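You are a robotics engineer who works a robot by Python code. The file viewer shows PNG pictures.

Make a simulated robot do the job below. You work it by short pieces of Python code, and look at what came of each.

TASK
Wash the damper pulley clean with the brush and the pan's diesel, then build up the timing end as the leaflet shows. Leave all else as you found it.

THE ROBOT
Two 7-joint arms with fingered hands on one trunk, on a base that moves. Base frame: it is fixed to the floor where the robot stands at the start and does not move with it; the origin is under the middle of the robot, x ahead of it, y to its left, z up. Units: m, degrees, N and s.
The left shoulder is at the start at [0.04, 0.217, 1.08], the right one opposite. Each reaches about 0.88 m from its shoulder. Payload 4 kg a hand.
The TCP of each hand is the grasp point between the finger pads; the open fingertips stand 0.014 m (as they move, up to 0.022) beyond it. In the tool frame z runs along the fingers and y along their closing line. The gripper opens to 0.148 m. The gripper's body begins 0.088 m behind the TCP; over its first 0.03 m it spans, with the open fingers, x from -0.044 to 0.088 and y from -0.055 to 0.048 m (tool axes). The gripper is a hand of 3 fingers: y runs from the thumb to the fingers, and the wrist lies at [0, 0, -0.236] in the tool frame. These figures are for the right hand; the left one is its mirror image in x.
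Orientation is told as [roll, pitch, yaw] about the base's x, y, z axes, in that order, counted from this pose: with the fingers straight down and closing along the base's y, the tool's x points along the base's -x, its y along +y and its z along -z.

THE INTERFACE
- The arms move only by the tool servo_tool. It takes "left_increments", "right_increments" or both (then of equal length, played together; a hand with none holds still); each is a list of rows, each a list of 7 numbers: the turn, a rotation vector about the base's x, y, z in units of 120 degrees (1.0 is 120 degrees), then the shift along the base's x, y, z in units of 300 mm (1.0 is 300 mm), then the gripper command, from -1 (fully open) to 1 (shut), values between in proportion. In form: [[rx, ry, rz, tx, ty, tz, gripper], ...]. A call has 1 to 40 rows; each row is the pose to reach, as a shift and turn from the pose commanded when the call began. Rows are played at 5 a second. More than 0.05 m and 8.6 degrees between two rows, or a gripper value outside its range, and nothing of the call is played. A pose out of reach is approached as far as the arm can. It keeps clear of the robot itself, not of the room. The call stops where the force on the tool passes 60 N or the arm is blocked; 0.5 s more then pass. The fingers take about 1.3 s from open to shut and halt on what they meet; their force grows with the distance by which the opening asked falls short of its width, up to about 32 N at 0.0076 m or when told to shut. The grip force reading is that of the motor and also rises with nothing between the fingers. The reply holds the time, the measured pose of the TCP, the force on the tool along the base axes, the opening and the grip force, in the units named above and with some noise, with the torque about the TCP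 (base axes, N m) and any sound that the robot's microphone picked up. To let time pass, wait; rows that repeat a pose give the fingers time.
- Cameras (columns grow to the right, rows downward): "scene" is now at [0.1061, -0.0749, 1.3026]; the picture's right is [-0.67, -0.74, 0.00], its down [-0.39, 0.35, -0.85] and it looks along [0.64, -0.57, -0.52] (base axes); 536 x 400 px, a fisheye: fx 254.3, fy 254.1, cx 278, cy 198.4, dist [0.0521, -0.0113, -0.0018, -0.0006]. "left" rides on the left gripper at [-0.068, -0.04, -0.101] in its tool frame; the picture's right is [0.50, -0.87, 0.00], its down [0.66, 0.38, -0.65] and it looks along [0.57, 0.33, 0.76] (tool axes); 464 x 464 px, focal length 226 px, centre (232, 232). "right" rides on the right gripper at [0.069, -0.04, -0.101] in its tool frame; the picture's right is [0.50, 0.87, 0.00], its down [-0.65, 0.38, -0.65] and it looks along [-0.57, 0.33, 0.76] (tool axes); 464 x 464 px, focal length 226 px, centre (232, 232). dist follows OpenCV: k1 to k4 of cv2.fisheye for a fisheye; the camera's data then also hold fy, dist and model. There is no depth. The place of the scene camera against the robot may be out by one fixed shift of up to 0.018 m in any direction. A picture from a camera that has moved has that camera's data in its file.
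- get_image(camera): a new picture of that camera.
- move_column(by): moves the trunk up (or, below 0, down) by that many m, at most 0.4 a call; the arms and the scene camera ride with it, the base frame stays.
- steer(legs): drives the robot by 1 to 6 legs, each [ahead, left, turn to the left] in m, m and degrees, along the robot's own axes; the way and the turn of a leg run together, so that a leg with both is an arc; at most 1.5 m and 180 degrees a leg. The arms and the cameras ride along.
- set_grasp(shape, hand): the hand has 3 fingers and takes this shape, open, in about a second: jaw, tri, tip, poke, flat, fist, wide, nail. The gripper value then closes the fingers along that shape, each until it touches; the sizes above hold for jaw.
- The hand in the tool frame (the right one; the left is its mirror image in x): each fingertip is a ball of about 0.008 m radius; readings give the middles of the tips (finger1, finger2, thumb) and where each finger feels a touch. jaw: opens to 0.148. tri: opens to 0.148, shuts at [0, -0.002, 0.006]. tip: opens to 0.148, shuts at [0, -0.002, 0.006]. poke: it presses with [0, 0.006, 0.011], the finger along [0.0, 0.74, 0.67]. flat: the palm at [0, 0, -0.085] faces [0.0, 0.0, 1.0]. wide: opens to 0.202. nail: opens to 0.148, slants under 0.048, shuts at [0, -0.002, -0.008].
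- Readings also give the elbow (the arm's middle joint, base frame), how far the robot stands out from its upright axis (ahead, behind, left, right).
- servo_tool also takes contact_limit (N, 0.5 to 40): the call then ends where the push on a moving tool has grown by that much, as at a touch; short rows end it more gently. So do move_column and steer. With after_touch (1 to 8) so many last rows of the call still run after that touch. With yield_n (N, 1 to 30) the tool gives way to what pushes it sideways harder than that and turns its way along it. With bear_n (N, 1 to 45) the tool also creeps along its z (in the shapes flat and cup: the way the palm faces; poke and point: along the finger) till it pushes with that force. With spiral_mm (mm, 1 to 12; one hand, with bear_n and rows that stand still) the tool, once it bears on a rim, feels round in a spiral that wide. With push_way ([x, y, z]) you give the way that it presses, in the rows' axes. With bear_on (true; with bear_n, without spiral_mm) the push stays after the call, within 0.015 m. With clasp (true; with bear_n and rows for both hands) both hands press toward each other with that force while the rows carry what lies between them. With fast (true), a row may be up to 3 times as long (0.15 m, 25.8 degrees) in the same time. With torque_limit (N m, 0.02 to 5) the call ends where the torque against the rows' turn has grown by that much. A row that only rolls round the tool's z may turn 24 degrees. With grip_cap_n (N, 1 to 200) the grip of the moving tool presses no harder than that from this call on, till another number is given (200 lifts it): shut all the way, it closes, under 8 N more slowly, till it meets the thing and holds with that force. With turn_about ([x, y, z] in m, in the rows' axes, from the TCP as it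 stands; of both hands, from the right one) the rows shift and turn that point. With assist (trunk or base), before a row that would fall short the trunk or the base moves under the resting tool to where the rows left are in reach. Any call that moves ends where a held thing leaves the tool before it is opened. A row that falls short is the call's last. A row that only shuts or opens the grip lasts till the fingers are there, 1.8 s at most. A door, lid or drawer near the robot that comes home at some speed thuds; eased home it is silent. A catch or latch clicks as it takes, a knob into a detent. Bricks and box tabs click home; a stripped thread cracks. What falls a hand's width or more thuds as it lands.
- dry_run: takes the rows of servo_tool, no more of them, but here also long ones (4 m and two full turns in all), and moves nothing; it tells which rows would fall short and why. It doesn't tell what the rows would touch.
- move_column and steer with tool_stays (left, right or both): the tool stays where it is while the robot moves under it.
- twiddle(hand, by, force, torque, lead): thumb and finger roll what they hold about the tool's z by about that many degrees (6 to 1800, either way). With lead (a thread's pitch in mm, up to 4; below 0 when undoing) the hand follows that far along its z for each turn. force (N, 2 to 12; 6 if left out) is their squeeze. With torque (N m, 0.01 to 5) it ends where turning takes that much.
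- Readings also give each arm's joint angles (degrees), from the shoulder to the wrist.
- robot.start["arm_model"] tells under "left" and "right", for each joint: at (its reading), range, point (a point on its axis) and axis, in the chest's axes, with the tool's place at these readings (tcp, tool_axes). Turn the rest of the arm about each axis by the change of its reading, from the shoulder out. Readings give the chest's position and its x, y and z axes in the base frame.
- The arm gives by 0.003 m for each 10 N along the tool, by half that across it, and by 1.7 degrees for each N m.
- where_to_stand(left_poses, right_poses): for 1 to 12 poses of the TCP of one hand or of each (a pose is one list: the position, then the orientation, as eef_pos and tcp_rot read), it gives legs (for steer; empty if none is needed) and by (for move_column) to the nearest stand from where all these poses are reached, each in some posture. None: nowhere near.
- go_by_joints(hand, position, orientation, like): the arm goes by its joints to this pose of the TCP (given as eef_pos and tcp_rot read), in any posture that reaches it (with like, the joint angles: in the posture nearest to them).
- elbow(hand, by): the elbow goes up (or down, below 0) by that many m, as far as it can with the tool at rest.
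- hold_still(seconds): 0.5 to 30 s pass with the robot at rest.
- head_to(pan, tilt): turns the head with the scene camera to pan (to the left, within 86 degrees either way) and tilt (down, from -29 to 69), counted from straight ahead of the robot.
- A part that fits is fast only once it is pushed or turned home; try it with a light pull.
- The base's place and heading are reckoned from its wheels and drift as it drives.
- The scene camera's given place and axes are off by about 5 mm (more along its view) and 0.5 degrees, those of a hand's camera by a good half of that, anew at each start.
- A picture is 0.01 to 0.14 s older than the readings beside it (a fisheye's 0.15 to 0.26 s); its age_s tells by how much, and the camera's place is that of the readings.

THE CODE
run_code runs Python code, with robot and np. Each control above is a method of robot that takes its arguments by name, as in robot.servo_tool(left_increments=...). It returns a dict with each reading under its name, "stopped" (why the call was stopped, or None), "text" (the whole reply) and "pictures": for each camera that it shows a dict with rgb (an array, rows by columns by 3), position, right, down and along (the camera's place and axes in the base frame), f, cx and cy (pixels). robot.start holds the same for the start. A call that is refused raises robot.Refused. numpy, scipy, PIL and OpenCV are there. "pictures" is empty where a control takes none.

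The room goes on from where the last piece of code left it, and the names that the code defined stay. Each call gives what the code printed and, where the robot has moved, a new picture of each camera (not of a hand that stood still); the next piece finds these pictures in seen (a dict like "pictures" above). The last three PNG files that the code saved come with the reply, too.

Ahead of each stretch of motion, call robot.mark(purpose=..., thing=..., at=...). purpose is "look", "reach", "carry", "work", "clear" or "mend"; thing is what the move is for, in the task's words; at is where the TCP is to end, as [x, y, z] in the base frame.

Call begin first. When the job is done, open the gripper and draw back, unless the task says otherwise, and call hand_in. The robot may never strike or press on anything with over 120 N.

Request:
begin()

```text
The code runs in /workdir/runs/start0.
t: 0.0
left_eef_pos: [0.4512, -0.0471, 0.9247]
left_tcp_rot: [0.2, 0.1, 0.1]
left_ft_force: [0.8, 0.2, -0.3]
left_ft_torque: [-0.01, 0.0, -0.03]
left_gripper_width: 0.1478
left_gripper_force: 0.0
left_shape: jaw
left_fingertips: [[-0.0706, 0.0402, 0.0059], [0.0716, 0.0412, 0.0055], [-0.0002, -0.0822, 0.0059]]
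left_joint angles: [103.5, 6.8, -92.6, 93.2, -110.9, 107.1, -38.2]
left_elbow: [0.3951, 0.2298, 1.1664]
right_eef_pos: [0.1648, -0.5885, 1.0027]
right_tcp_rot: [0.0, 0.1, 0.0]
right_ft_force: [0.5, 0.5, 0.7]
right_ft_torque: [0.0, 0.0, -0.02]
right_gripper_width: 0.1478
right_gripper_force: 0.0
right_shape: jaw
right_fingertips: [[0.071, 0.0415, 0.0059], [-0.071, 0.0413, 0.0063], [-0.0005, -0.0817, 0.0056]]
right_joint angles: [110.8, 21.9, 68.7, 110.8, 28.5, 116.6, -86.3]
right_elbow: [0.3423, -0.3776, 1.2057]
trunk travel left (down, up): [-0.25, 0.256]
robot x, y, heading: [0.002, 0.0027, -0.2]
stands out: [0.545, 0.276, 0.286, 0.679]
chest position: [0.005, -0.003, 1.0798]
chest axes: [[1.0, 0.0, -0.0042], [0.0, 1.0, 0.0019], [0.0042, -0.0019, 1.0]]
head pan, tilt: [-42.0, 31.0]
at 0 s; pictures: scene, right, left
```

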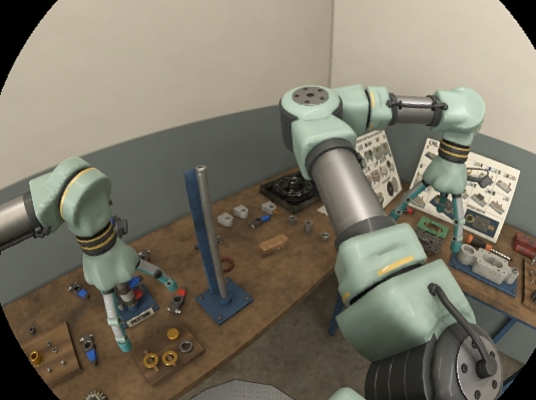

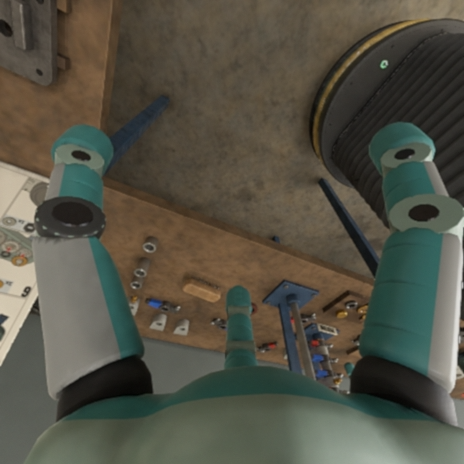

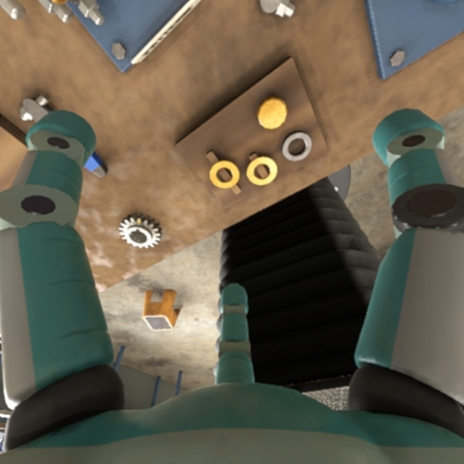

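```python
import numpy as np, cv2, os
from PIL import Image
print(robot.start.keys())
for k,v in robot.start['pictures'].items():
    print(k,{a:(b if a!='rgb' else b.shape) for a,b in v.items()})
print(robot.start['arm_model'])
def save(p,name,s=2,crop=None):
    im=Image.fromarray(np.asarray(p['rgb'] if isinstance(p,dict) else p).astype(np.uint8))
    if crop: im=im.crop(crop)
    im=im.resize((int(im.width*s),int(im.height*s)),Image.BICUBIC)
    im.save(name)
save(robot.start['pictures']['scene'],'s0.png',3)
print(os.getcwd(), os.listdir('.'))
```

```text
dict_keys(['stopped', 'text', 't', 'left_eef_pos', 'left_tcp_rot', 'left_ft_force', 'left_ft_torque', 'left_gripper_width', 'left_gripper_force', 'left_shape', 'left_fingertips', 'left_joint angles', 'left_elbow', 'right_eef_pos', 'right_tcp_rot', 'right_ft_force', 'right_ft_torque', 'right_gripper_width', 'right_gripper_force', 'right_shape', 'right_fingertips', 'right_joint angles', 'right_elbow', 'trunk travel left (down, up)', 'robot x, y, heading', 'stands out', 'chest position', 'chest axes', 'head pan, tilt', 'pictures', 'arm_model'])
scene {'position': array([ 0.1061, -0.0749,  1.3026]), 'right': array([-0.6685, -0.7437,  0.0014]), 'down': array([-0.3869,  0.3463, -0.8546]), 'along': array([ 0.6351, -0.5719, -0.5192]), 'f': 254.3, 'cx': 278.0, 'cy': 198.4, 'fy': 254.1, 'dist': array([ 0.0521, -0.0113, -0.0018, -0.0006]), 'model': 'fisheye', 'age_s': 0.204, 'rgb': (400, 536, 3)}
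right {'position': array([ 0.0955, -0.6293,  1.1071]), 'right': array([-0.5004,  0.8658, -0.0012]), 'down': array([0.6546, 0.3792, 0.6541]), 'along': array([ 0.5667,  0.3264, -0.7565]), 'f': 226.0, 'cx': 232.0, 'cy': 232.0, 'age_s': 0.04, 'rgb': (464, 464, 3)}
left {'position': array([ 0.5185, -0.0872,  1.0269]), 'right': array([-0.4999, -0.8661, -0.0015]), 'down': array([-0.6553,  0.3771,  0.6545]), 'along': array([-0.5663,  0.3281, -0.7561]), 'f': 226.0, 'cx': 232.0, 'cy': 232.0, 'age_s': 0.043, 'rgb': (464, 464, 3)}
{'left': {'at': [103.51, 6.78, -92.55, 93.15, -110.95, 107.1, -38.21], 'range': [[-66.0, 170.0], [-23.0, 147.0], [-147.0, 147.0], [2.0, 144.0], [-164.0, 164.0], [-164.0, 164.0], [-172.0, 172.0]], 'point': [[0.0355, 0.1485, 0.0007], [0.0355, 0.2186, 0.0006], [0.1412, 0.2316, 0.0264], [0.3916, 0.232, 0.0862], [0.4271, 0.1453, 0.091], [0.4407, -0.043, 0.086], [0.4411, -0.0432, 0.031]], 'axis': [[0.0, -1.0, 0.0019], [-0.2376, 0.0018, 0.9714], [-0.9646, -0.1184, -0.2357], [0.2322, 0.0424, -0.9717], [-0.0718, 0.9971, 0.0263], [0.6767, 0.5371, 0.5037], [-0.0074, 0.0028, 1.0]], 'slides': [False, False, False, False, False, False, False], 'tcp': [0.4424, -0.0437, -0.1497], 'tool_axes': [[-1.0, -0.0001, -0.0074], [0.0, 1.0, -0.0028], [0.0074, -0.0028, -1.0]]}, 'right': {'at': [110.81, 21.87, 68.73, 110.81, 28.47, 116.61, -86.26], 'range': [[-66.0, 170.0], [-23.0, 147.0], [-147.0, 147.0], [2.0, 144.0], [-164.0, 164.0], [-164.0, 164.0], [-172.0, 172.0]], 'point': [[0.0355, -0.1444, 0.0012], [0.0355, -0.2145, 0.0014], [0.1304, -0.2552, 0.038], [0.3382, -0.3763, 0.1299], [0.2926, -0.4561, 0.1489], [0.1542, -0.5837, 0.1645], [0.1546, -0.5839, 0.1095]], 'axis': [[0.0, -1.0, 0.0019], [0.3592, -0.0018, -0.9333], [0.8661, -0.3718, 0.334], [0.2086, -0.3384, -0.9176], [-0.7323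, -0.6759, 0.0828], [0.0601, -0.8659, -0.4966], [0.0073, -0.0036, -1.0]], 'slides': [False, False, False, False, False, False, False], 'tcp': [0.156, -0.5846, -0.0711], 'tool_axes': [[-1.0, 0.0, -0.0073], [0.0, 1.0, -0.0036], [0.0073, -0.0036, -1.0]]}}
/workdir/runs/start0 ['now.json', '.link', 's0.png', '.new', '.mark', '.shown', 'printed.txt', 'pics']
at 0 s; pictures: s0.png
```

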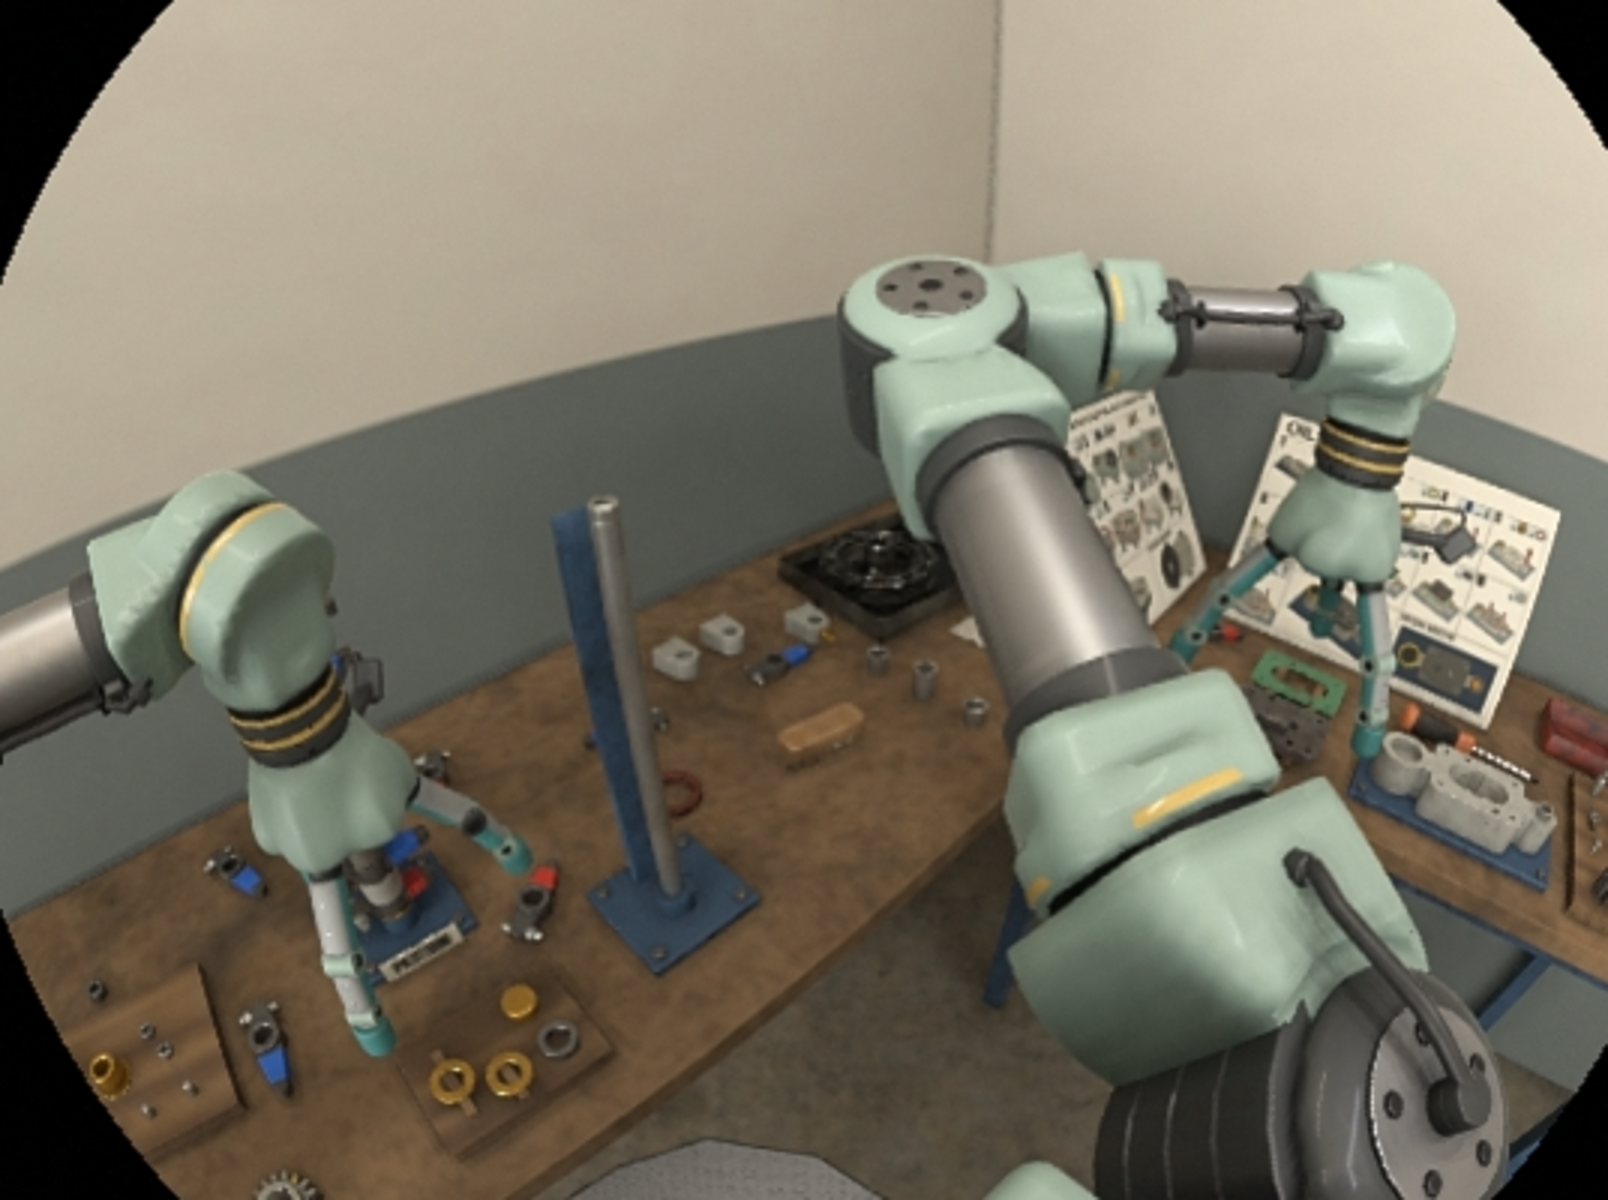

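```python
robot.mark(purpose="look", thing="timing end and leaflet", at=[0.45,-0.05,0.92])
r=robot.head_to(pan=35,tilt=30)
p1=robot.get_image(camera="scene")
print(p1.keys())
print(p1['text'])
```

```text
dict_keys(['stopped', 'text', 'taken', 'pictures'])
taken
at 2 s; pictures: scene
```

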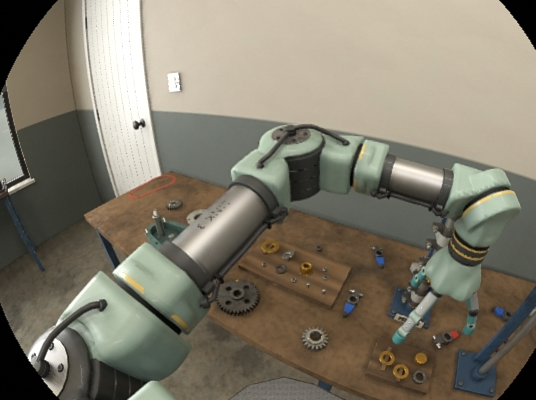

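```python
pL=p1['pictures']['scene']
save(pL,'s1.png',3)
print({a:b for a,b in pL.items() if a!='rgb'})
```

```text
{'position': array([0.1148, 0.0603, 1.3048]), 'right': array([ 0.5743, -0.8186, -0.0039]), 'down': array([-0.4129, -0.2856, -0.8648]), 'along': array([ 0.7069,  0.4983, -0.502 ]), 'f': 254.3, 'cx': 278.0, 'cy': 198.4, 'fy': 254.1, 'dist': array([ 0.0521, -0.0113, -0.0018, -0.0006]), 'model': 'fisheye', 'age_s': 0.207}
at 2 s; pictures: s1.png
```

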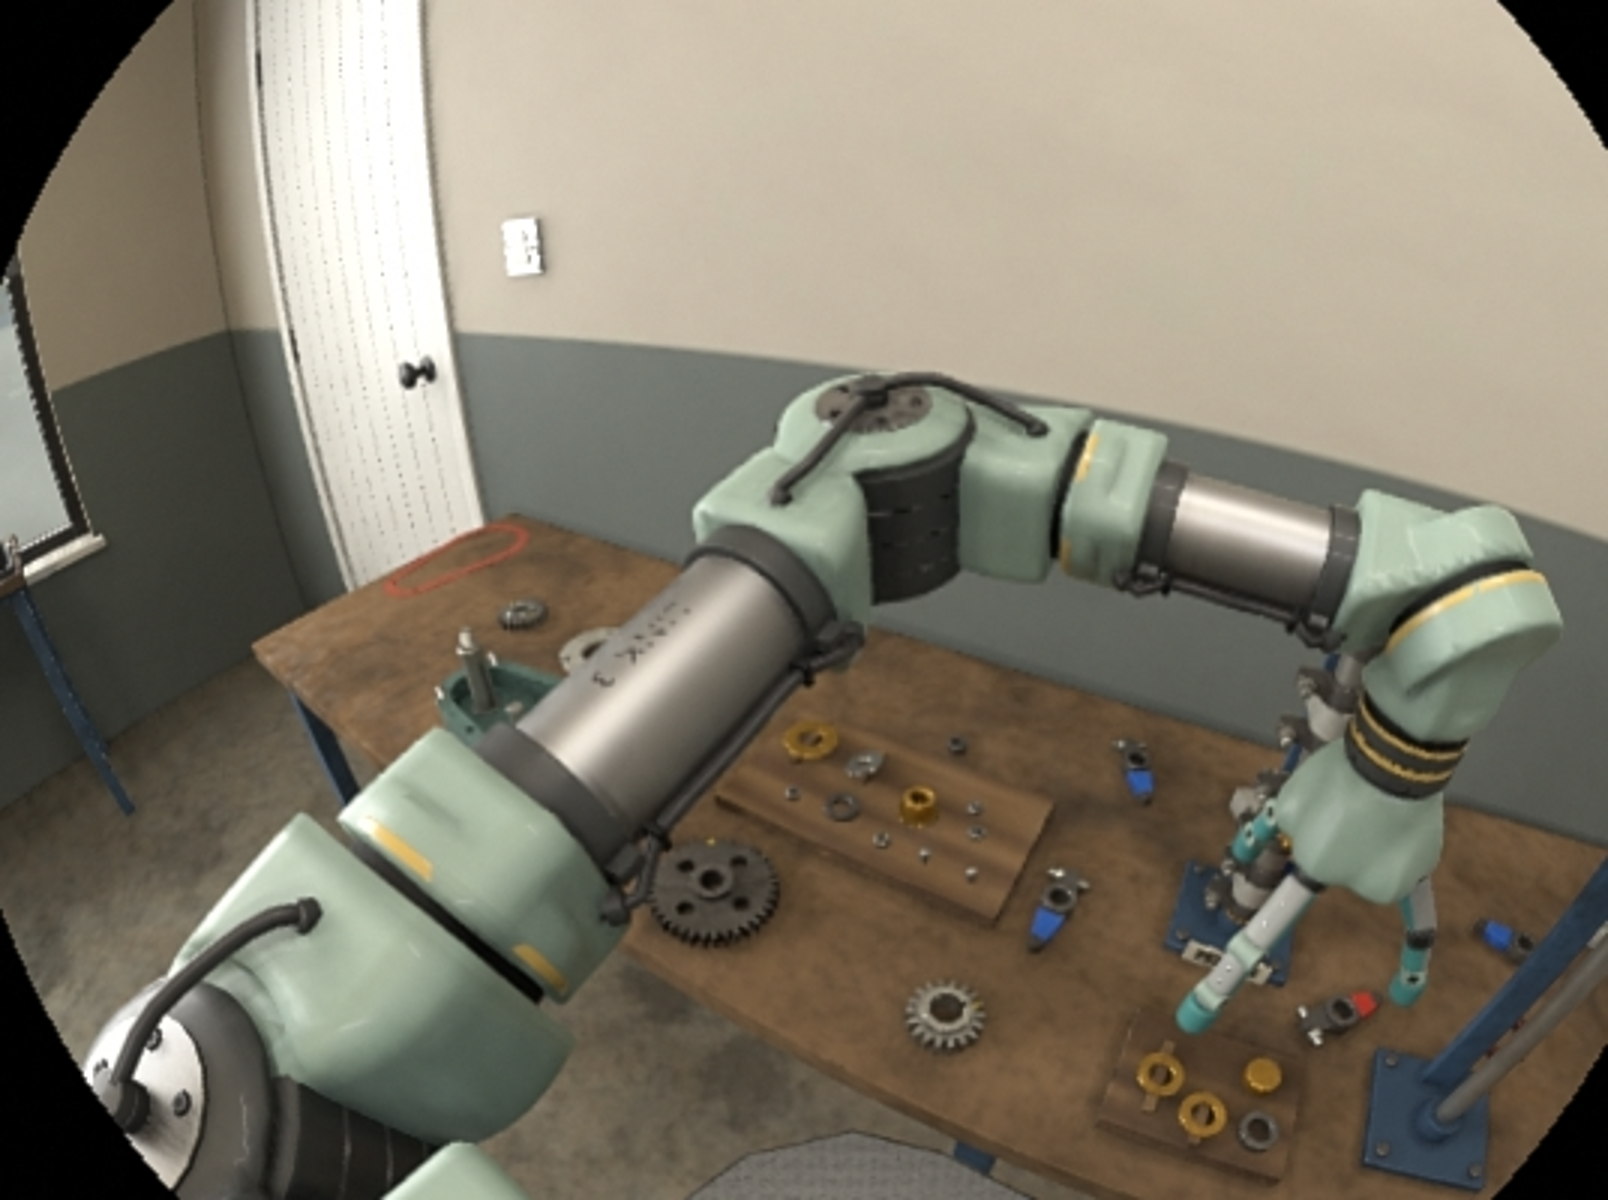

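```python
from scipy.spatial.transform import Rotation as Rot
def ray(p,u,v):
    if p.get('model')=='fisheye':
        x=(u-p['cx'])/p['f']; y=(v-p['cy'])/p['fy']
        rd=np.hypot(x,y); k=p['dist']; th=rd
        for _ in range(30):
            f=th*(1+k[0]*th**2+k[1]*th**4+k[2]*th**6+k[3]*th**8)-rd
            df=1+3*k[0]*th**2+5*k[1]*th**4+7*k[2]*th**6+9*k[3]*th**8
            th-=f/df
        s=np.sin(th)/rd if rd>1e-9 else 1
        d=np.array([x*s,y*s,np.cos(th)])
    else:
        d=np.array([(u-p['cx'])/p['f'],(v-p['cy'])/p['f'],1.0]); d/=np.linalg.norm(d)
    return np.array(p['position']), d[0]*np.array(p['right'])+d[1]*np.array(p['down'])+d[2]*np.array(p['along'])
def proj(p,X):
    X=np.asarray(X,float); D=X-np.array(p['position'])
    x=D@np.array(p['right']); y=D@np.array(p['down']); z=D@np.array(p['along'])
    if p.get('model')=='fisheye':
        r=np.hypot(x,y)+1e-12; th=np.arctan2(r,z); k=p['dist']
        rd=th*(1+k[0]*th**2+k[1]*th**4+k[2]*th**6+k[3]*th**8)
        return np.stack([p['cx']+p['f']*rd*x/r, p['cy']+p['fy']*rd*y/r],-1)
    return np.stack([p['cx']+p['f']*x/z,p['cy']+p['f']*y/z],-1)
def onz(p,u,v,z):
    o,d=ray(p,u,v); return o+d*(z-o[2])/d[2]
def tri(*obs):
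    A=np.zeros((3,3));b=np.zeros(3);R=[]
    for p,u,v in obs:
        o,d=ray(p,u,v); M=np.eye(3)-np.outer(d,d); A+=M;b+=M@o;R.append((o,M))
    X=np.linalg.solve(A,b)
    return X,[round(float(np.linalg.norm(M@(X-o))),4) for o,M in R]
np.set_printoptions(precision=4,suppress=True)
S0=robot.start['pictures']['scene'];L0=robot.start['pictures']['left'];R0=robot.start['pictures']['right']
print('gold cap',tri((S0,519/3,1000/3),(pL,1262/3,1073/3),(L0,272,112)))
print('gear',tri((pL,945/3,1012/3),(L0,140,232)))
print('brush',tri((S0,820/3,728/3),(R0,202,290)))
print('post base bolt',tri((S0,660/3,952/3),(L0,397,58)))
print('socket',tri((S0,975/3,708/3),(R0,150,245)))
```

```text
gold cap (array([ 0.455 , -0.0815,  0.7914]), [0.004, 0.0078, 0.0112])
gear (array([0.3969, 0.1555, 0.7682]), [0.0085, 0.0085])
brush (array([ 0.5495, -0.4573,  0.7811]), [0.0063, 0.0063])
post base bolt (array([ 0.4362, -0.1953,  0.7855]), [0.0054, 0.0054])
socket (array([ 0.4729, -0.6143,  0.7685]), [0.0048, 0.0048])
at 2 s; pictures: none, as the robot has not moved
```

```python
Z=0.76
for n,p,u,v,z in [('pan',S0,875,565,0.79),('leaflet bottom',S0,1160,620,Z),('oil leaflet',S0,1490,725,Z),('bench edge',S0,500,1195,Z),('bench edge',S0,1000,800,Z),('bench back',S0,0,920,Z),('bench back',S0,780,550,Z),
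  ('corner L front',pL,253,647,Z),('corner L back',pL,515,515,Z),('edge',pL,630,945,Z),('housing',pL,490,720,Z+0.03),('big gear',pL,712,885,Z+0.01),('board',pL,870,820,Z+0.01),('post base',S0,675,905,Z+0.02),('white disc',pL,595,655,Z)]:
    print(n,onz(p,u/3,v/3,z))
save(R0,'r0.png',2.5)
save(S0,'s0c.png',6,(330,110,536,300))
```

```text
pan [ 0.7552 -0.7359  0.79  ]
leaflet bottom [ 0.4234 -0.9616  0.76  ]
oil leaflet [-0.0455 -1.0931  0.76  ]
bench edge [0.3446 0.0095 0.76  ]
bench edge [ 0.3764 -0.5361  0.76  ]
bench back [0.8679 0.4541 0.76  ]
bench back [ 0.9232 -0.7     0.76  ]
corner L front [0.2531 1.2354 0.76  ]
corner L back [0.7876 1.2619 0.76  ]
edge [0.3096 0.4072 0.76  ]
housing [0.3971 0.7265 0.79  ]
big gear [0.3961 0.3898 0.77  ]
board [0.5417 0.3209 0.77  ]
post base [ 0.4683 -0.2262  0.78  ]
white disc [0.5808 0.7663 0.76  ]
at 2 s; pictures: r0.png, s0c.png
```

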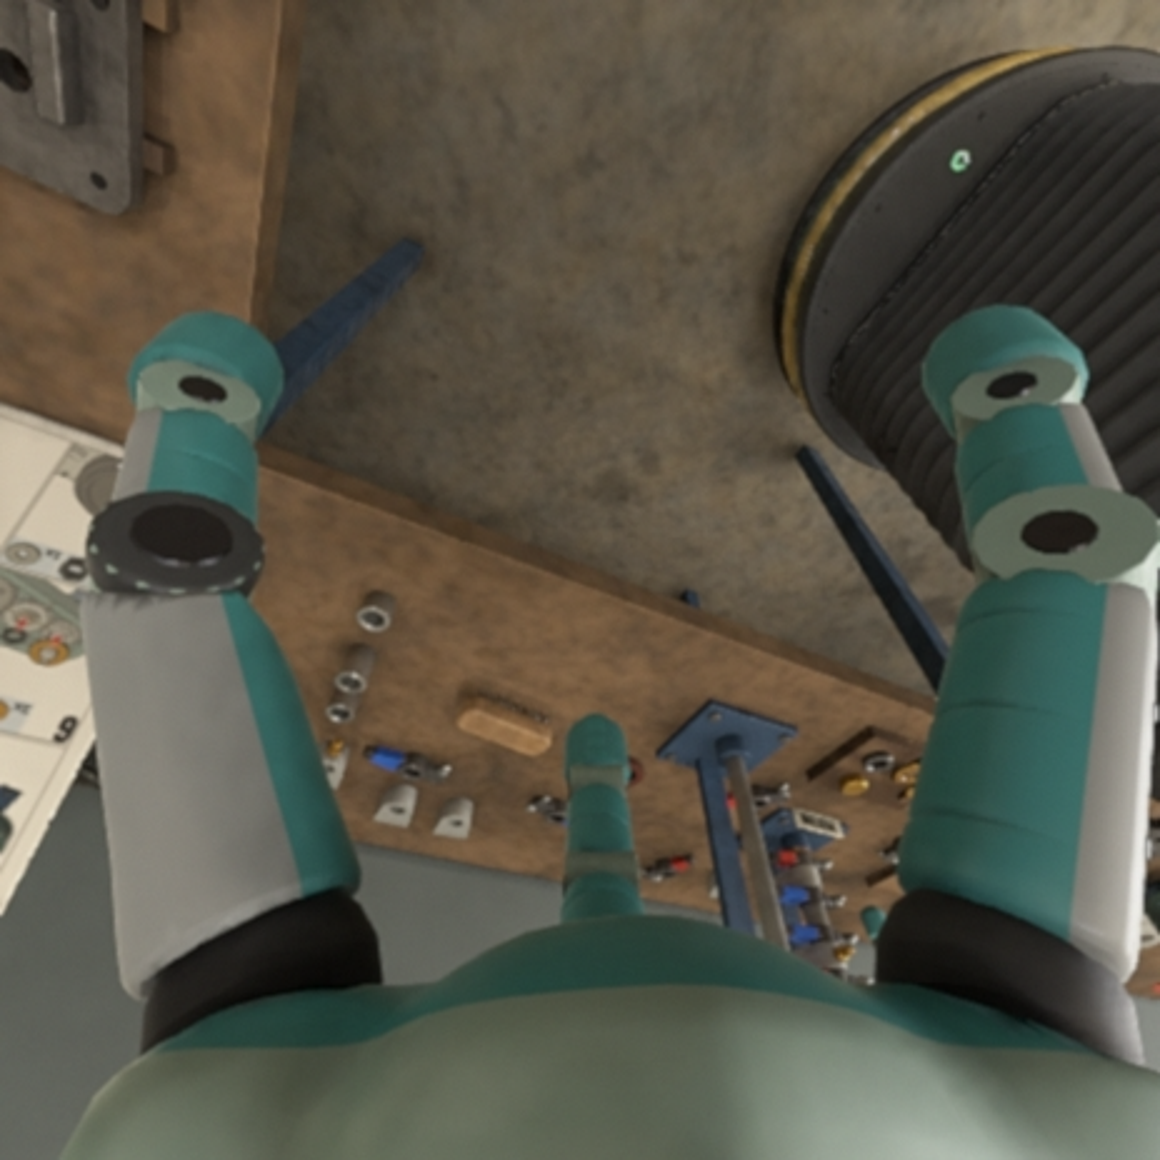

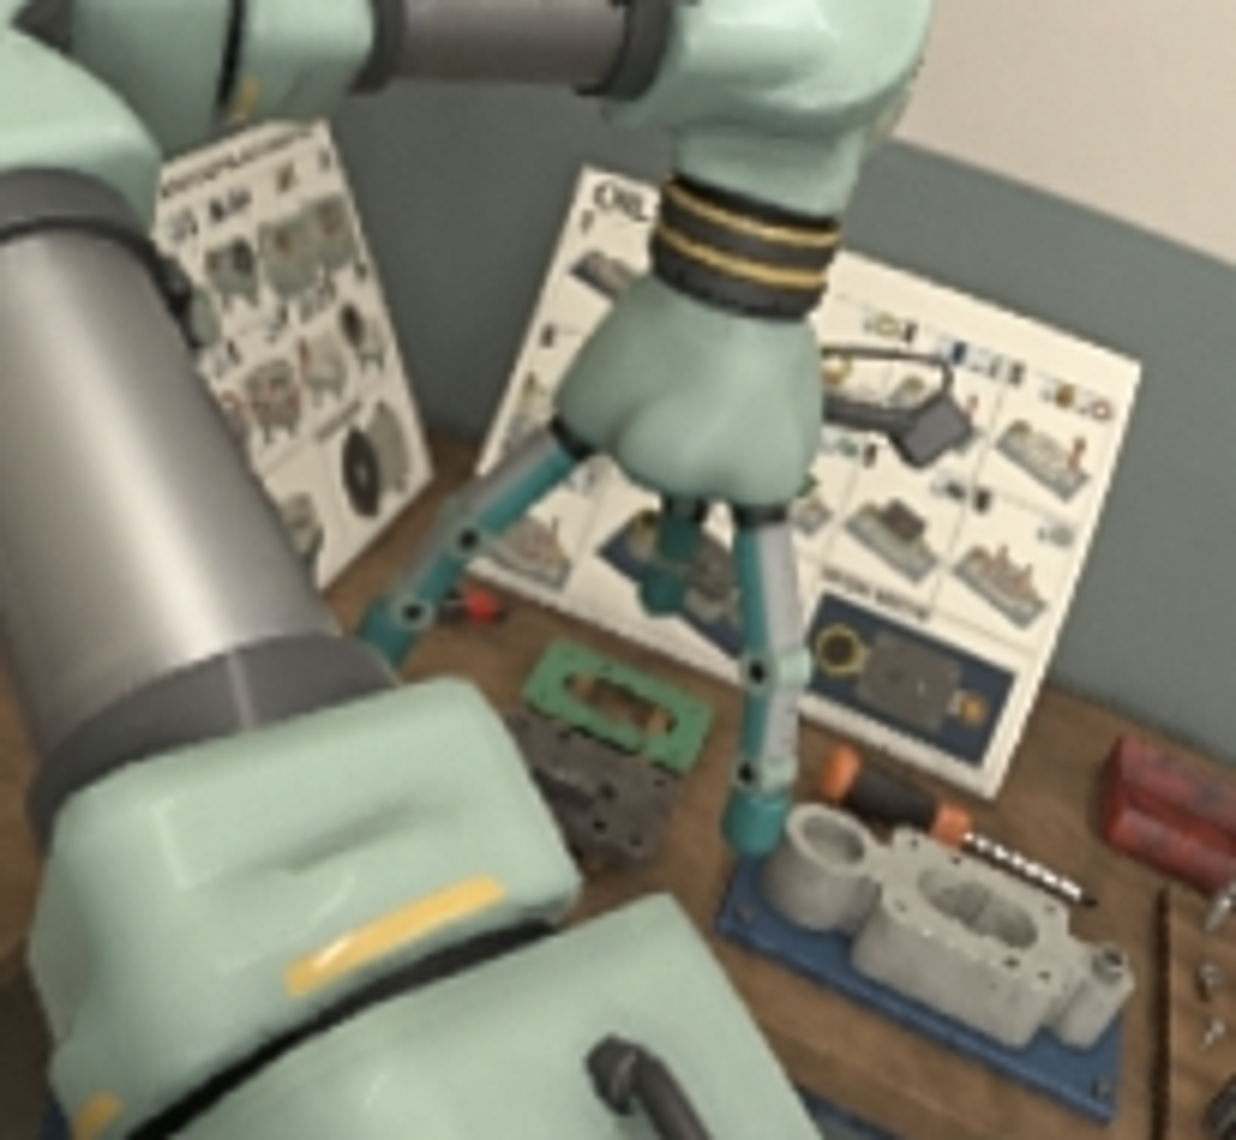

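```python
print('BR',onz(S0,330+433/6,110+475/6,Z),'bottom',onz(S0,330+320/6,110+592/6,Z))
print('R0 bottom',onz(R0,0,162,Z),onz(R0,52,177,Z))
print('white',onz(S0,950/3,630/3,Z))
for z in (1.0,1.05,1.1): print('TR',onz(S0,330+325/6,110+120/6,z))
print('R0 left edge',[onz(R0,0,365,z) for z in (0.9,0.95,1.0,1.05)],[onz(R0,38,285,z) for z in (0.8,0.85,0.9)])
print('side bench edge',onz(R0,118,0,Z),onz(R0,102,130,Z))
R0m=np.diag([-1.,1.,-1.])
def rpy2R(r): return Rot.from_euler('xyz',r,degrees=True).as_matrix()@R0m
def R2rpy(R): return Rot.from_matrix(R@R0m.T).as_euler('xyz',degrees=True)
CAM={'right':dict(p=np.array([0.069,-0.04,-0.101])),'left':dict(p=np.array([-0.068,-0.04,-0.101]))}
for h,p in (('right',R0),('left',L0)):
    R=rpy2R(robot.start[h+'_tcp_rot'])
    print(h,R.T@(p['position']-np.array(robot.start[h+'_eef_pos'])),R.T@p['right'],R.T@p['down'],R.T@p['along'])
print(r['text'])
```

```text
BR [ 0.4413 -1.1658  0.76  ] bottom [ 0.4262 -0.9366  0.76  ]
R0 bottom [ 0.4135 -0.8757  0.76  ] [ 0.4013 -0.8021  0.76  ]
white [ 0.6066 -0.726   0.76  ]
TR [ 0.605  -1.1985  1.    ]
TR [ 0.5226 -1.0129  1.05  ]
TR [ 0.4401 -0.8272  1.1   ]
R0 left edge [array([ 0.9151, -0.819 ,  0.9   ]), array([ 0.7172, -0.7732,  0.95  ]), array([ 0.5194, -0.7274,  1.    ]), array([ 0.3215, -0.6816,  1.05  ])] [array([ 0.682 , -0.7965,  0.8   ]), array([ 0.5865, -0.7693,  0.85  ]), array([ 0.491 , -0.7421,  0.9   ])]
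side bench edge [ 0.1313 -0.7508  0.76  ] [ 0.2801 -0.7425  0.76  ]
right [ 0.0695 -0.0408 -0.1043] [0.5004 0.8658 0.0021] [-0.6535  0.3792 -0.6552] [-0.568   0.3264  0.7555]
left [-0.0671 -0.0399 -0.1025] [ 0.5014 -0.8652 -0.0006] [ 0.6558  0.3805 -0.652 ] [0.5644 0.3264 0.7582]
t: 1.9
left_eef_pos: [0.4509, -0.0468, 0.9244]
left_tcp_rot: [0.2, 0.1, 0.1]
left_ft_force: [0.6, 0.2, -0.6]
left_ft_torque: [0.01, 0.02, -0.04]
left_gripper_width: 0.1478
left_gripper_force: 0.1
left_shape: jaw
left_fingertips: [[-0.0706, 0.0402, 0.0059], [0.0716, 0.0412, 0.0055], [-0.0002, -0.0822, 0.0059]]
left_joint angles: [103.5, 6.8, -92.6, 93.2, -110.9, 107.1, -38.2]
left_elbow: [0.3944, 0.2284, 1.1628]
right_eef_pos: [0.1646, -0.5887, 1.0023]
right_tcp_rot: [0.1, 0.1, 0.0]
right_ft_force: [0.5, -0.5, -0.5]
right_ft_torque: [0.01, -0.01, -0.01]
right_gripper_width: 0.1478
right_gripper_force: 0.1
right_shape: jaw
right_fingertips: [[0.071, 0.0415, 0.0059], [-0.071, 0.0413, 0.0063], [-0.0005, -0.0817, 0.0056]]
right_joint angles: [110.8, 21.9, 68.8, 110.7, 28.5, 116.6, -86.2]
right_elbow: [0.3423, -0.3776, 1.2057]
trunk travel left (down, up): [-0.25, 0.256]
robot x, y, heading: [0.002, 0.0027, -0.2]
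stands out: [0.545, 0.276, 0.286, 0.679]
chest position: [0.005, -0.0029, 1.0798]
chest axes: [[1.0, 0.0, -0.0042], [0.0, 1.0, 0.0018], [0.0042, -0.0018, 1.0]]
head pan, tilt: [35.1, 30.0]
at 2 s; pictures: none, as the robot has not moved
```

```python
from scipy.spatial.transform import Slerp
last=r
GR={'left':-1.0,'right':-1.0}
def upd(res,show=True):
    global last
    if 'left_eef_pos' in res: last=res
    if show: brief(res)
    return res
def brief(res):
    print('t',res.get('t'),'stopped:',res.get('stopped'))
    for h in ('left','right'):
        if h+'_eef_pos' in res:
            print(' ',h,res[h+'_eef_pos'],res[h+'_tcp_rot'],'F',res[h+'_ft_force'],'T',res[h+'_ft_torque'],'w',res[h+'_gripper_width'],'gf',res[h+'_gripper_force'],'q',res[h+'_joint angles'],'el',res[h+'_elbow'])
    known=('t:','left_','right_','trunk travel','stands out','chest axes','head pan')
    for l in res.get('text','').split('\n'):
        if not l.startswith(known) or 'touch' in l: print('  |',l)
def pose(h): return np.array(last[h+'_eef_pos'],float), rpy2R(last[h+'_tcp_rot'])
def path(h,wps,step=0.035,astep=6.5,n=None,ease=True,start=None):
    """wps: list of (pos,R,grip) ; None keeps the former value. Returns rows"""
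    p0,Ra=pose(h) if start is None else start
    P=[p0];Rs=[Ra];G=[GR[h]]
    for w in wps:
        w=list(w)+[None]*(3-len(w))
        P.append(P[-1] if w[0] is None else np.array(w[0],float))
        Rw=w[1]
        if Rw is not None and np.shape(Rw)==(3,): Rw=rpy2R(Rw)
        Rs.append(Rs[-1] if Rw is None else Rw)
        G.append(G[-1] if w[2] is None else w[2])
    L=[0]
    for i in range(1,len(P)):
        a=np.degrees(Rot.from_matrix(Rs[i]@Rs[i-1].T).magnitude())
        L.append(L[-1]+max(np.linalg.norm(P[i]-P[i-1])/step,a/astep,abs(G[i]-G[i-1])/0.5,1e-3))
    L=np.array(L)
    if n is None: n=max(1,int(np.ceil(L[-1]))+(2 if ease and L[-1]>2 else 0))
    if ease and n>=5:
        v=np.ones(n); v[0]=0.55; v[-1]=0.35; v[-2]=0.75
        s=np.cumsum(v)/v.sum()*L[-1]
    else: s=np.arange(1,n+1)/n*L[-1]
    s=np.clip(s,0,L[-1])
    sl=Slerp(L,Rot.from_matrix(np.array(Rs))); P=np.array(P)
    rows=[]
    for t in s:
        p=np.array([np.interp(t,L,P[:,k]) for k in range(3)])
        rv=np.degrees((sl(t)*Rot.from_matrix(Ra).inv()).as_rotvec())/120
        rows.append([*map(float,rv),*map(float,(p-p0)/0.3),float(np.clip(np.interp(t,L,G),-1,1))])
    return rows
def both(lw,rw,**k):
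    a=path('left',lw,**k) if lw else None; b=path('right',rw,**k) if rw else None
    if a and b:
        n=max(len(a),len(b)); a=path('left',lw,n=n,**k); b=path('right',rw,n=n,**k)
    d={}
    if a: d['left_increments']=a
    if b: d['right_increments']=b
    return d
def play(d,show=True,**k):
    res=robot.servo_tool(**d,**k)
    for h in ('left','right'):
        if h+'_increments' in d: GR[h]=d[h+'_increments'][-1][6]
    return upd(res,show)
def go(h,wps,step=0.035,astep=6.5,n=None,ease=True,hold=0,show=True,**k):
    rows=path(h,wps,step,astep,n,ease); rows+= [rows[-1]]*hold
    return play({h+'_increments':rows},show,**k)
def dry(d): print(robot.dry_run(**d)['text'])
def pic(c): return robot.get_image(camera=c)['pictures'][c]
print('post top',[onz(S0,603/3,500/3,z) for z in (1.05,1.1,1.15)])
d=both([([0.36,0.03,1.0],None),([0.2,0.27,1.02],[0,0,0])],None)
print(len(d['left_increments'])); dry(d)
```

```text
post top [array([ 0.6573, -0.3119,  1.05  ]), array([ 0.5482, -0.265 ,  1.1   ]), array([ 0.4391, -0.2181,  1.15  ])]
15
left hand would fall short: row 12, 13, 14, 15 (row 12: joint 4 at its end (1 is at the shoulder); short by 0.021 m and 0.0 degrees; the last pose is in reach with the trunk moved by -0.15 m; with assist the robot looks for a place from which the rows are in reach)
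left fingertips at the last pose, as now bent (base frame): [[0.269, 0.311, 1.016], [0.127, 0.312, 1.016], [0.198, 0.189, 1.016]]
at 2 s; pictures: scene
```

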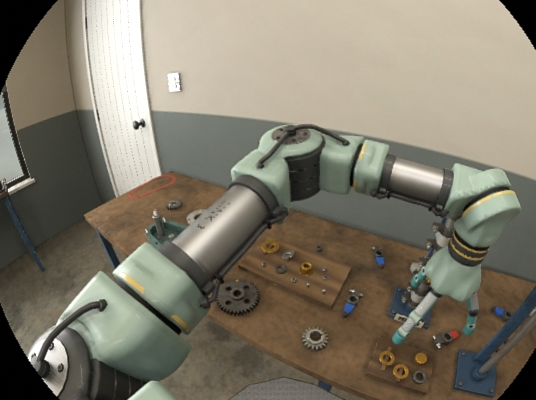

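```python
print('legs',onz(R0,165,98,0),onz(R0,321,180,0),onz(R0,276,238,0),onz(S0,995/3,1003/3,0))
print('leg pL',onz(pL,975/3,1160/3,0),onz(pL,975/3,1160/3,0.4))
for z in (0.1,0.2,0.3):
    print(z,'base rim',onz(R0,312,130,z),onz(R0,420,20,z),'bellows',onz(R0,333,152,z),onz(R0,445,32,z))
for tgt in ([0.24,0.38,1.0],[0.27,0.3,1.0]):
    d=both([([0.36,0.03,0.98],None),(tgt,[0,0,0])],None); dry(d)
print(robot.where_to_stand(right_poses=[[0.755,-0.736,0.84,0,0,0],[0.83,-0.736,0.84,0,0,0],[0.55,-0.457,0.8,0,0,0]])['text'])
```

```text
legs [ 0.4119 -0.7794  0.    ] [0.3627 0.0784 0.    ] [0.8242 0.1269 0.    ] [ 0.4244 -0.7624  0.    ]
leg pL [0.5907 0.1217 0.    ] [0.4448 0.1028 0.4   ]
0.1 base rim [ 0.1856 -0.1873  0.1   ] [-0.245  -0.1218  0.1   ] bellows [ 0.2089 -0.0394  0.1   ] [-0.2694 -0.0213  0.1   ]
0.2 base rim [ 0.1767 -0.2312  0.2   ] [-0.2112 -0.1722  0.2   ] bellows [ 0.1977 -0.0979  0.2   ] [-0.2331 -0.0817  0.2   ]
0.3 base rim [ 0.1677 -0.2751  0.3   ] [-0.1774 -0.2226  0.3   ] bellows [ 0.1864 -0.1565  0.3   ] [-0.1969 -0.1421  0.3   ]
every row is in reach
left fingertips at the last pose, as now bent (base frame): [[0.309, 0.421, 0.996], [0.167, 0.422, 0.996], [0.238, 0.299, 0.996]]
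every row is in reach
left fingertips at the last pose, as now bent (base frame): [[0.339, 0.341, 0.996], [0.197, 0.342, 0.996], [0.268, 0.219, 0.996]]
legs: [[0.15, -0.525, 0.0], [0.0, 0.0, 60.0]]
by: -0.2
at 2 s; pictures: scene
```

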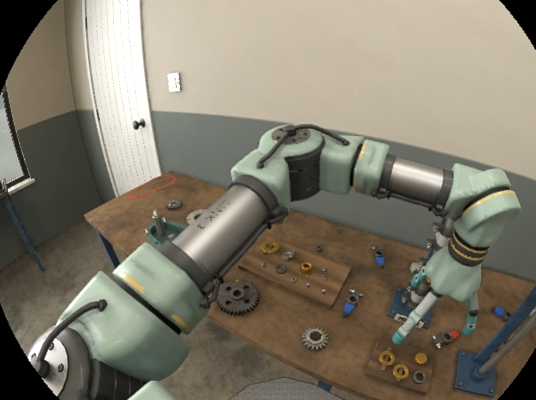

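```python
CR={'right':dict(p=np.array([0.069,-0.04,-0.101]),r=np.array([0.5,0.866,0]),d=np.array([-0.654,0.378,-0.655]),a=np.array([-0.567,0.327,0.756])),
    'left':dict(p=np.array([-0.068,-0.04,-0.101]),r=np.array([0.5,-0.866,0]),d=np.array([0.655,0.379,-0.653]),a=np.array([0.566,0.327,0.757]))}
def Rx(a): return Rot.from_euler('x',a,degrees=True).as_matrix()
def Ry(a): return Rot.from_euler('y',a,degrees=True).as_matrix()
def Rz(a): return Rot.from_euler('z',a,degrees=True).as_matrix()
def campose(h,p,R):
    c=CR[h]; return dict(position=np.array(p)+R@c['p'],right=R@c['r'],down=R@c['d'],along=R@c['a'],f=226.,cx=232.,cy=232.)
Rl=Ry(-37)@Rz(-30)@R0m
cam=np.array([0.24,-0.955,1.06]); tcp=cam-Rl@CR['right']['p']
print(tcp, proj(campose('right',tcp,Rl),[[0.41,-0.75,0.76],[0.44,-1.166,0.76],[0.59,-1.16,1.01],[0.59,-0.745,1.0]]))
d=both([([0.36,0.03,0.98],None),([0.22,0.40,1.0],[0,0,0])],[(tcp-np.array([0.05,-0.38,0]),Rl)])
dry(d)
robot.mark(purpose="look", thing="leaflet", at=list(map(float,tcp)))
play(d)
```

```text
[ 0.3645 -0.9549  1.0273] [[434.2183 -22.2021]
 [ 47.5784  12.1135]
 [100.663  247.5178]
 [365.7891 241.2971]]
every row is in reach
left fingertips at the last pose, as now bent (base frame): [[0.289, 0.441, 0.996], [0.147, 0.442, 0.996], [0.218, 0.319, 0.996]]
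right fingertips at the last pose, as now bent (base frame): [[0.284, -0.503, 1.001], [0.382, -0.574, 1.075], [0.284, -0.645, 1.001]]
t 6.8 stopped: None
  left [0.2189, 0.3997, 1.001] [-0.1, 0.1, -0.1] F [-0.1, 0.5, -0.6] T [0.02, 0.02, 0.01] w 0.1478 gf 0.0 q [128.7, 90.9, -86.7, 137.8, -127.1, 159.8, -105.3] el [0.0552, 0.5805, 1.0971]
  right [0.3139, -0.5719, 1.0301] [20.1, -31.4, -35.7] F [-0.5, 0.0, -0.2] T [0.0, -0.01, 0.0] w 0.1478 gf 0.1 q [115.9, 17.3, 76.5, 115.1, 38.4, 140.9, -65.3] el [0.3437, -0.3516, 1.2325]
  | left joints allow a turn about the tool's z of: [60.0, -270.0]
  | right joints allow a turn about the tool's z of: [250.0, -160.0]
  | robot x, y, heading: [0.002, 0.0027, -0.2]
  | chest position: [0.0031, 0.0002, 1.0792]
at 7 s; pictures: scene, right, left
```

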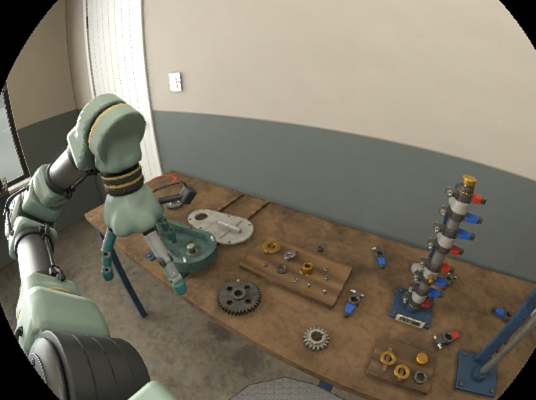

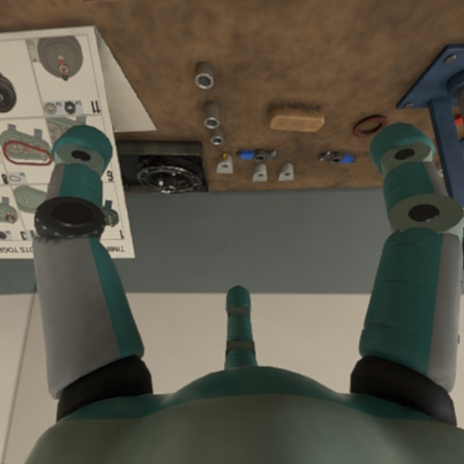

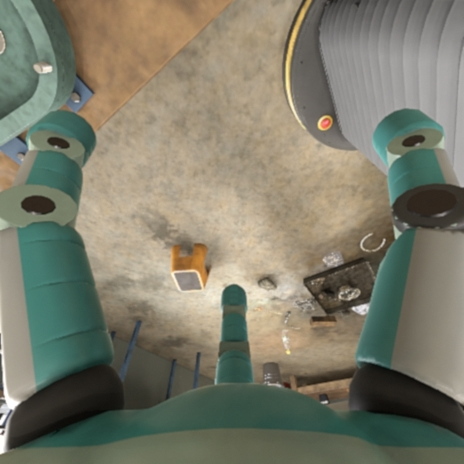

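```python
S1=seen['scene'];R1=seen['right'];L1=seen['left']
save(S1,'a.png',5,(120,160,380,360))
save(np.rot90(R1['rgb'],2),'b.png',3)
save(L1,'c.png',3)
print('TL',tri((R1,134,257),(R0,0,365)))
print('BL',onz(R1,96,26,Z),onz(R1,0,34,Z), 'prop',onz(R1,157,130,Z))
print('pan',tri((R1,165,176),(S0,878/3,560/3)))
print('brush',tri((R1,297,119),(S0,820/3,728/3),(R0,202,290)))
```

```text
TL (array([ 0.4768, -0.7088,  1.0225]), [0.0139, 0.0139])
BL [ 0.4036 -0.7408  0.76  ] [ 0.4128 -0.8676  0.76  ] prop [ 0.5974 -0.7298  0.76  ]
pan (array([ 0.7788, -0.7658,  0.7752]), [0.0019, 0.0019])
brush (array([ 0.5484, -0.4575,  0.779 ]), [0.0047, 0.0086, 0.0041])
at 7 s; pictures: a.png, b.png, c.png
```

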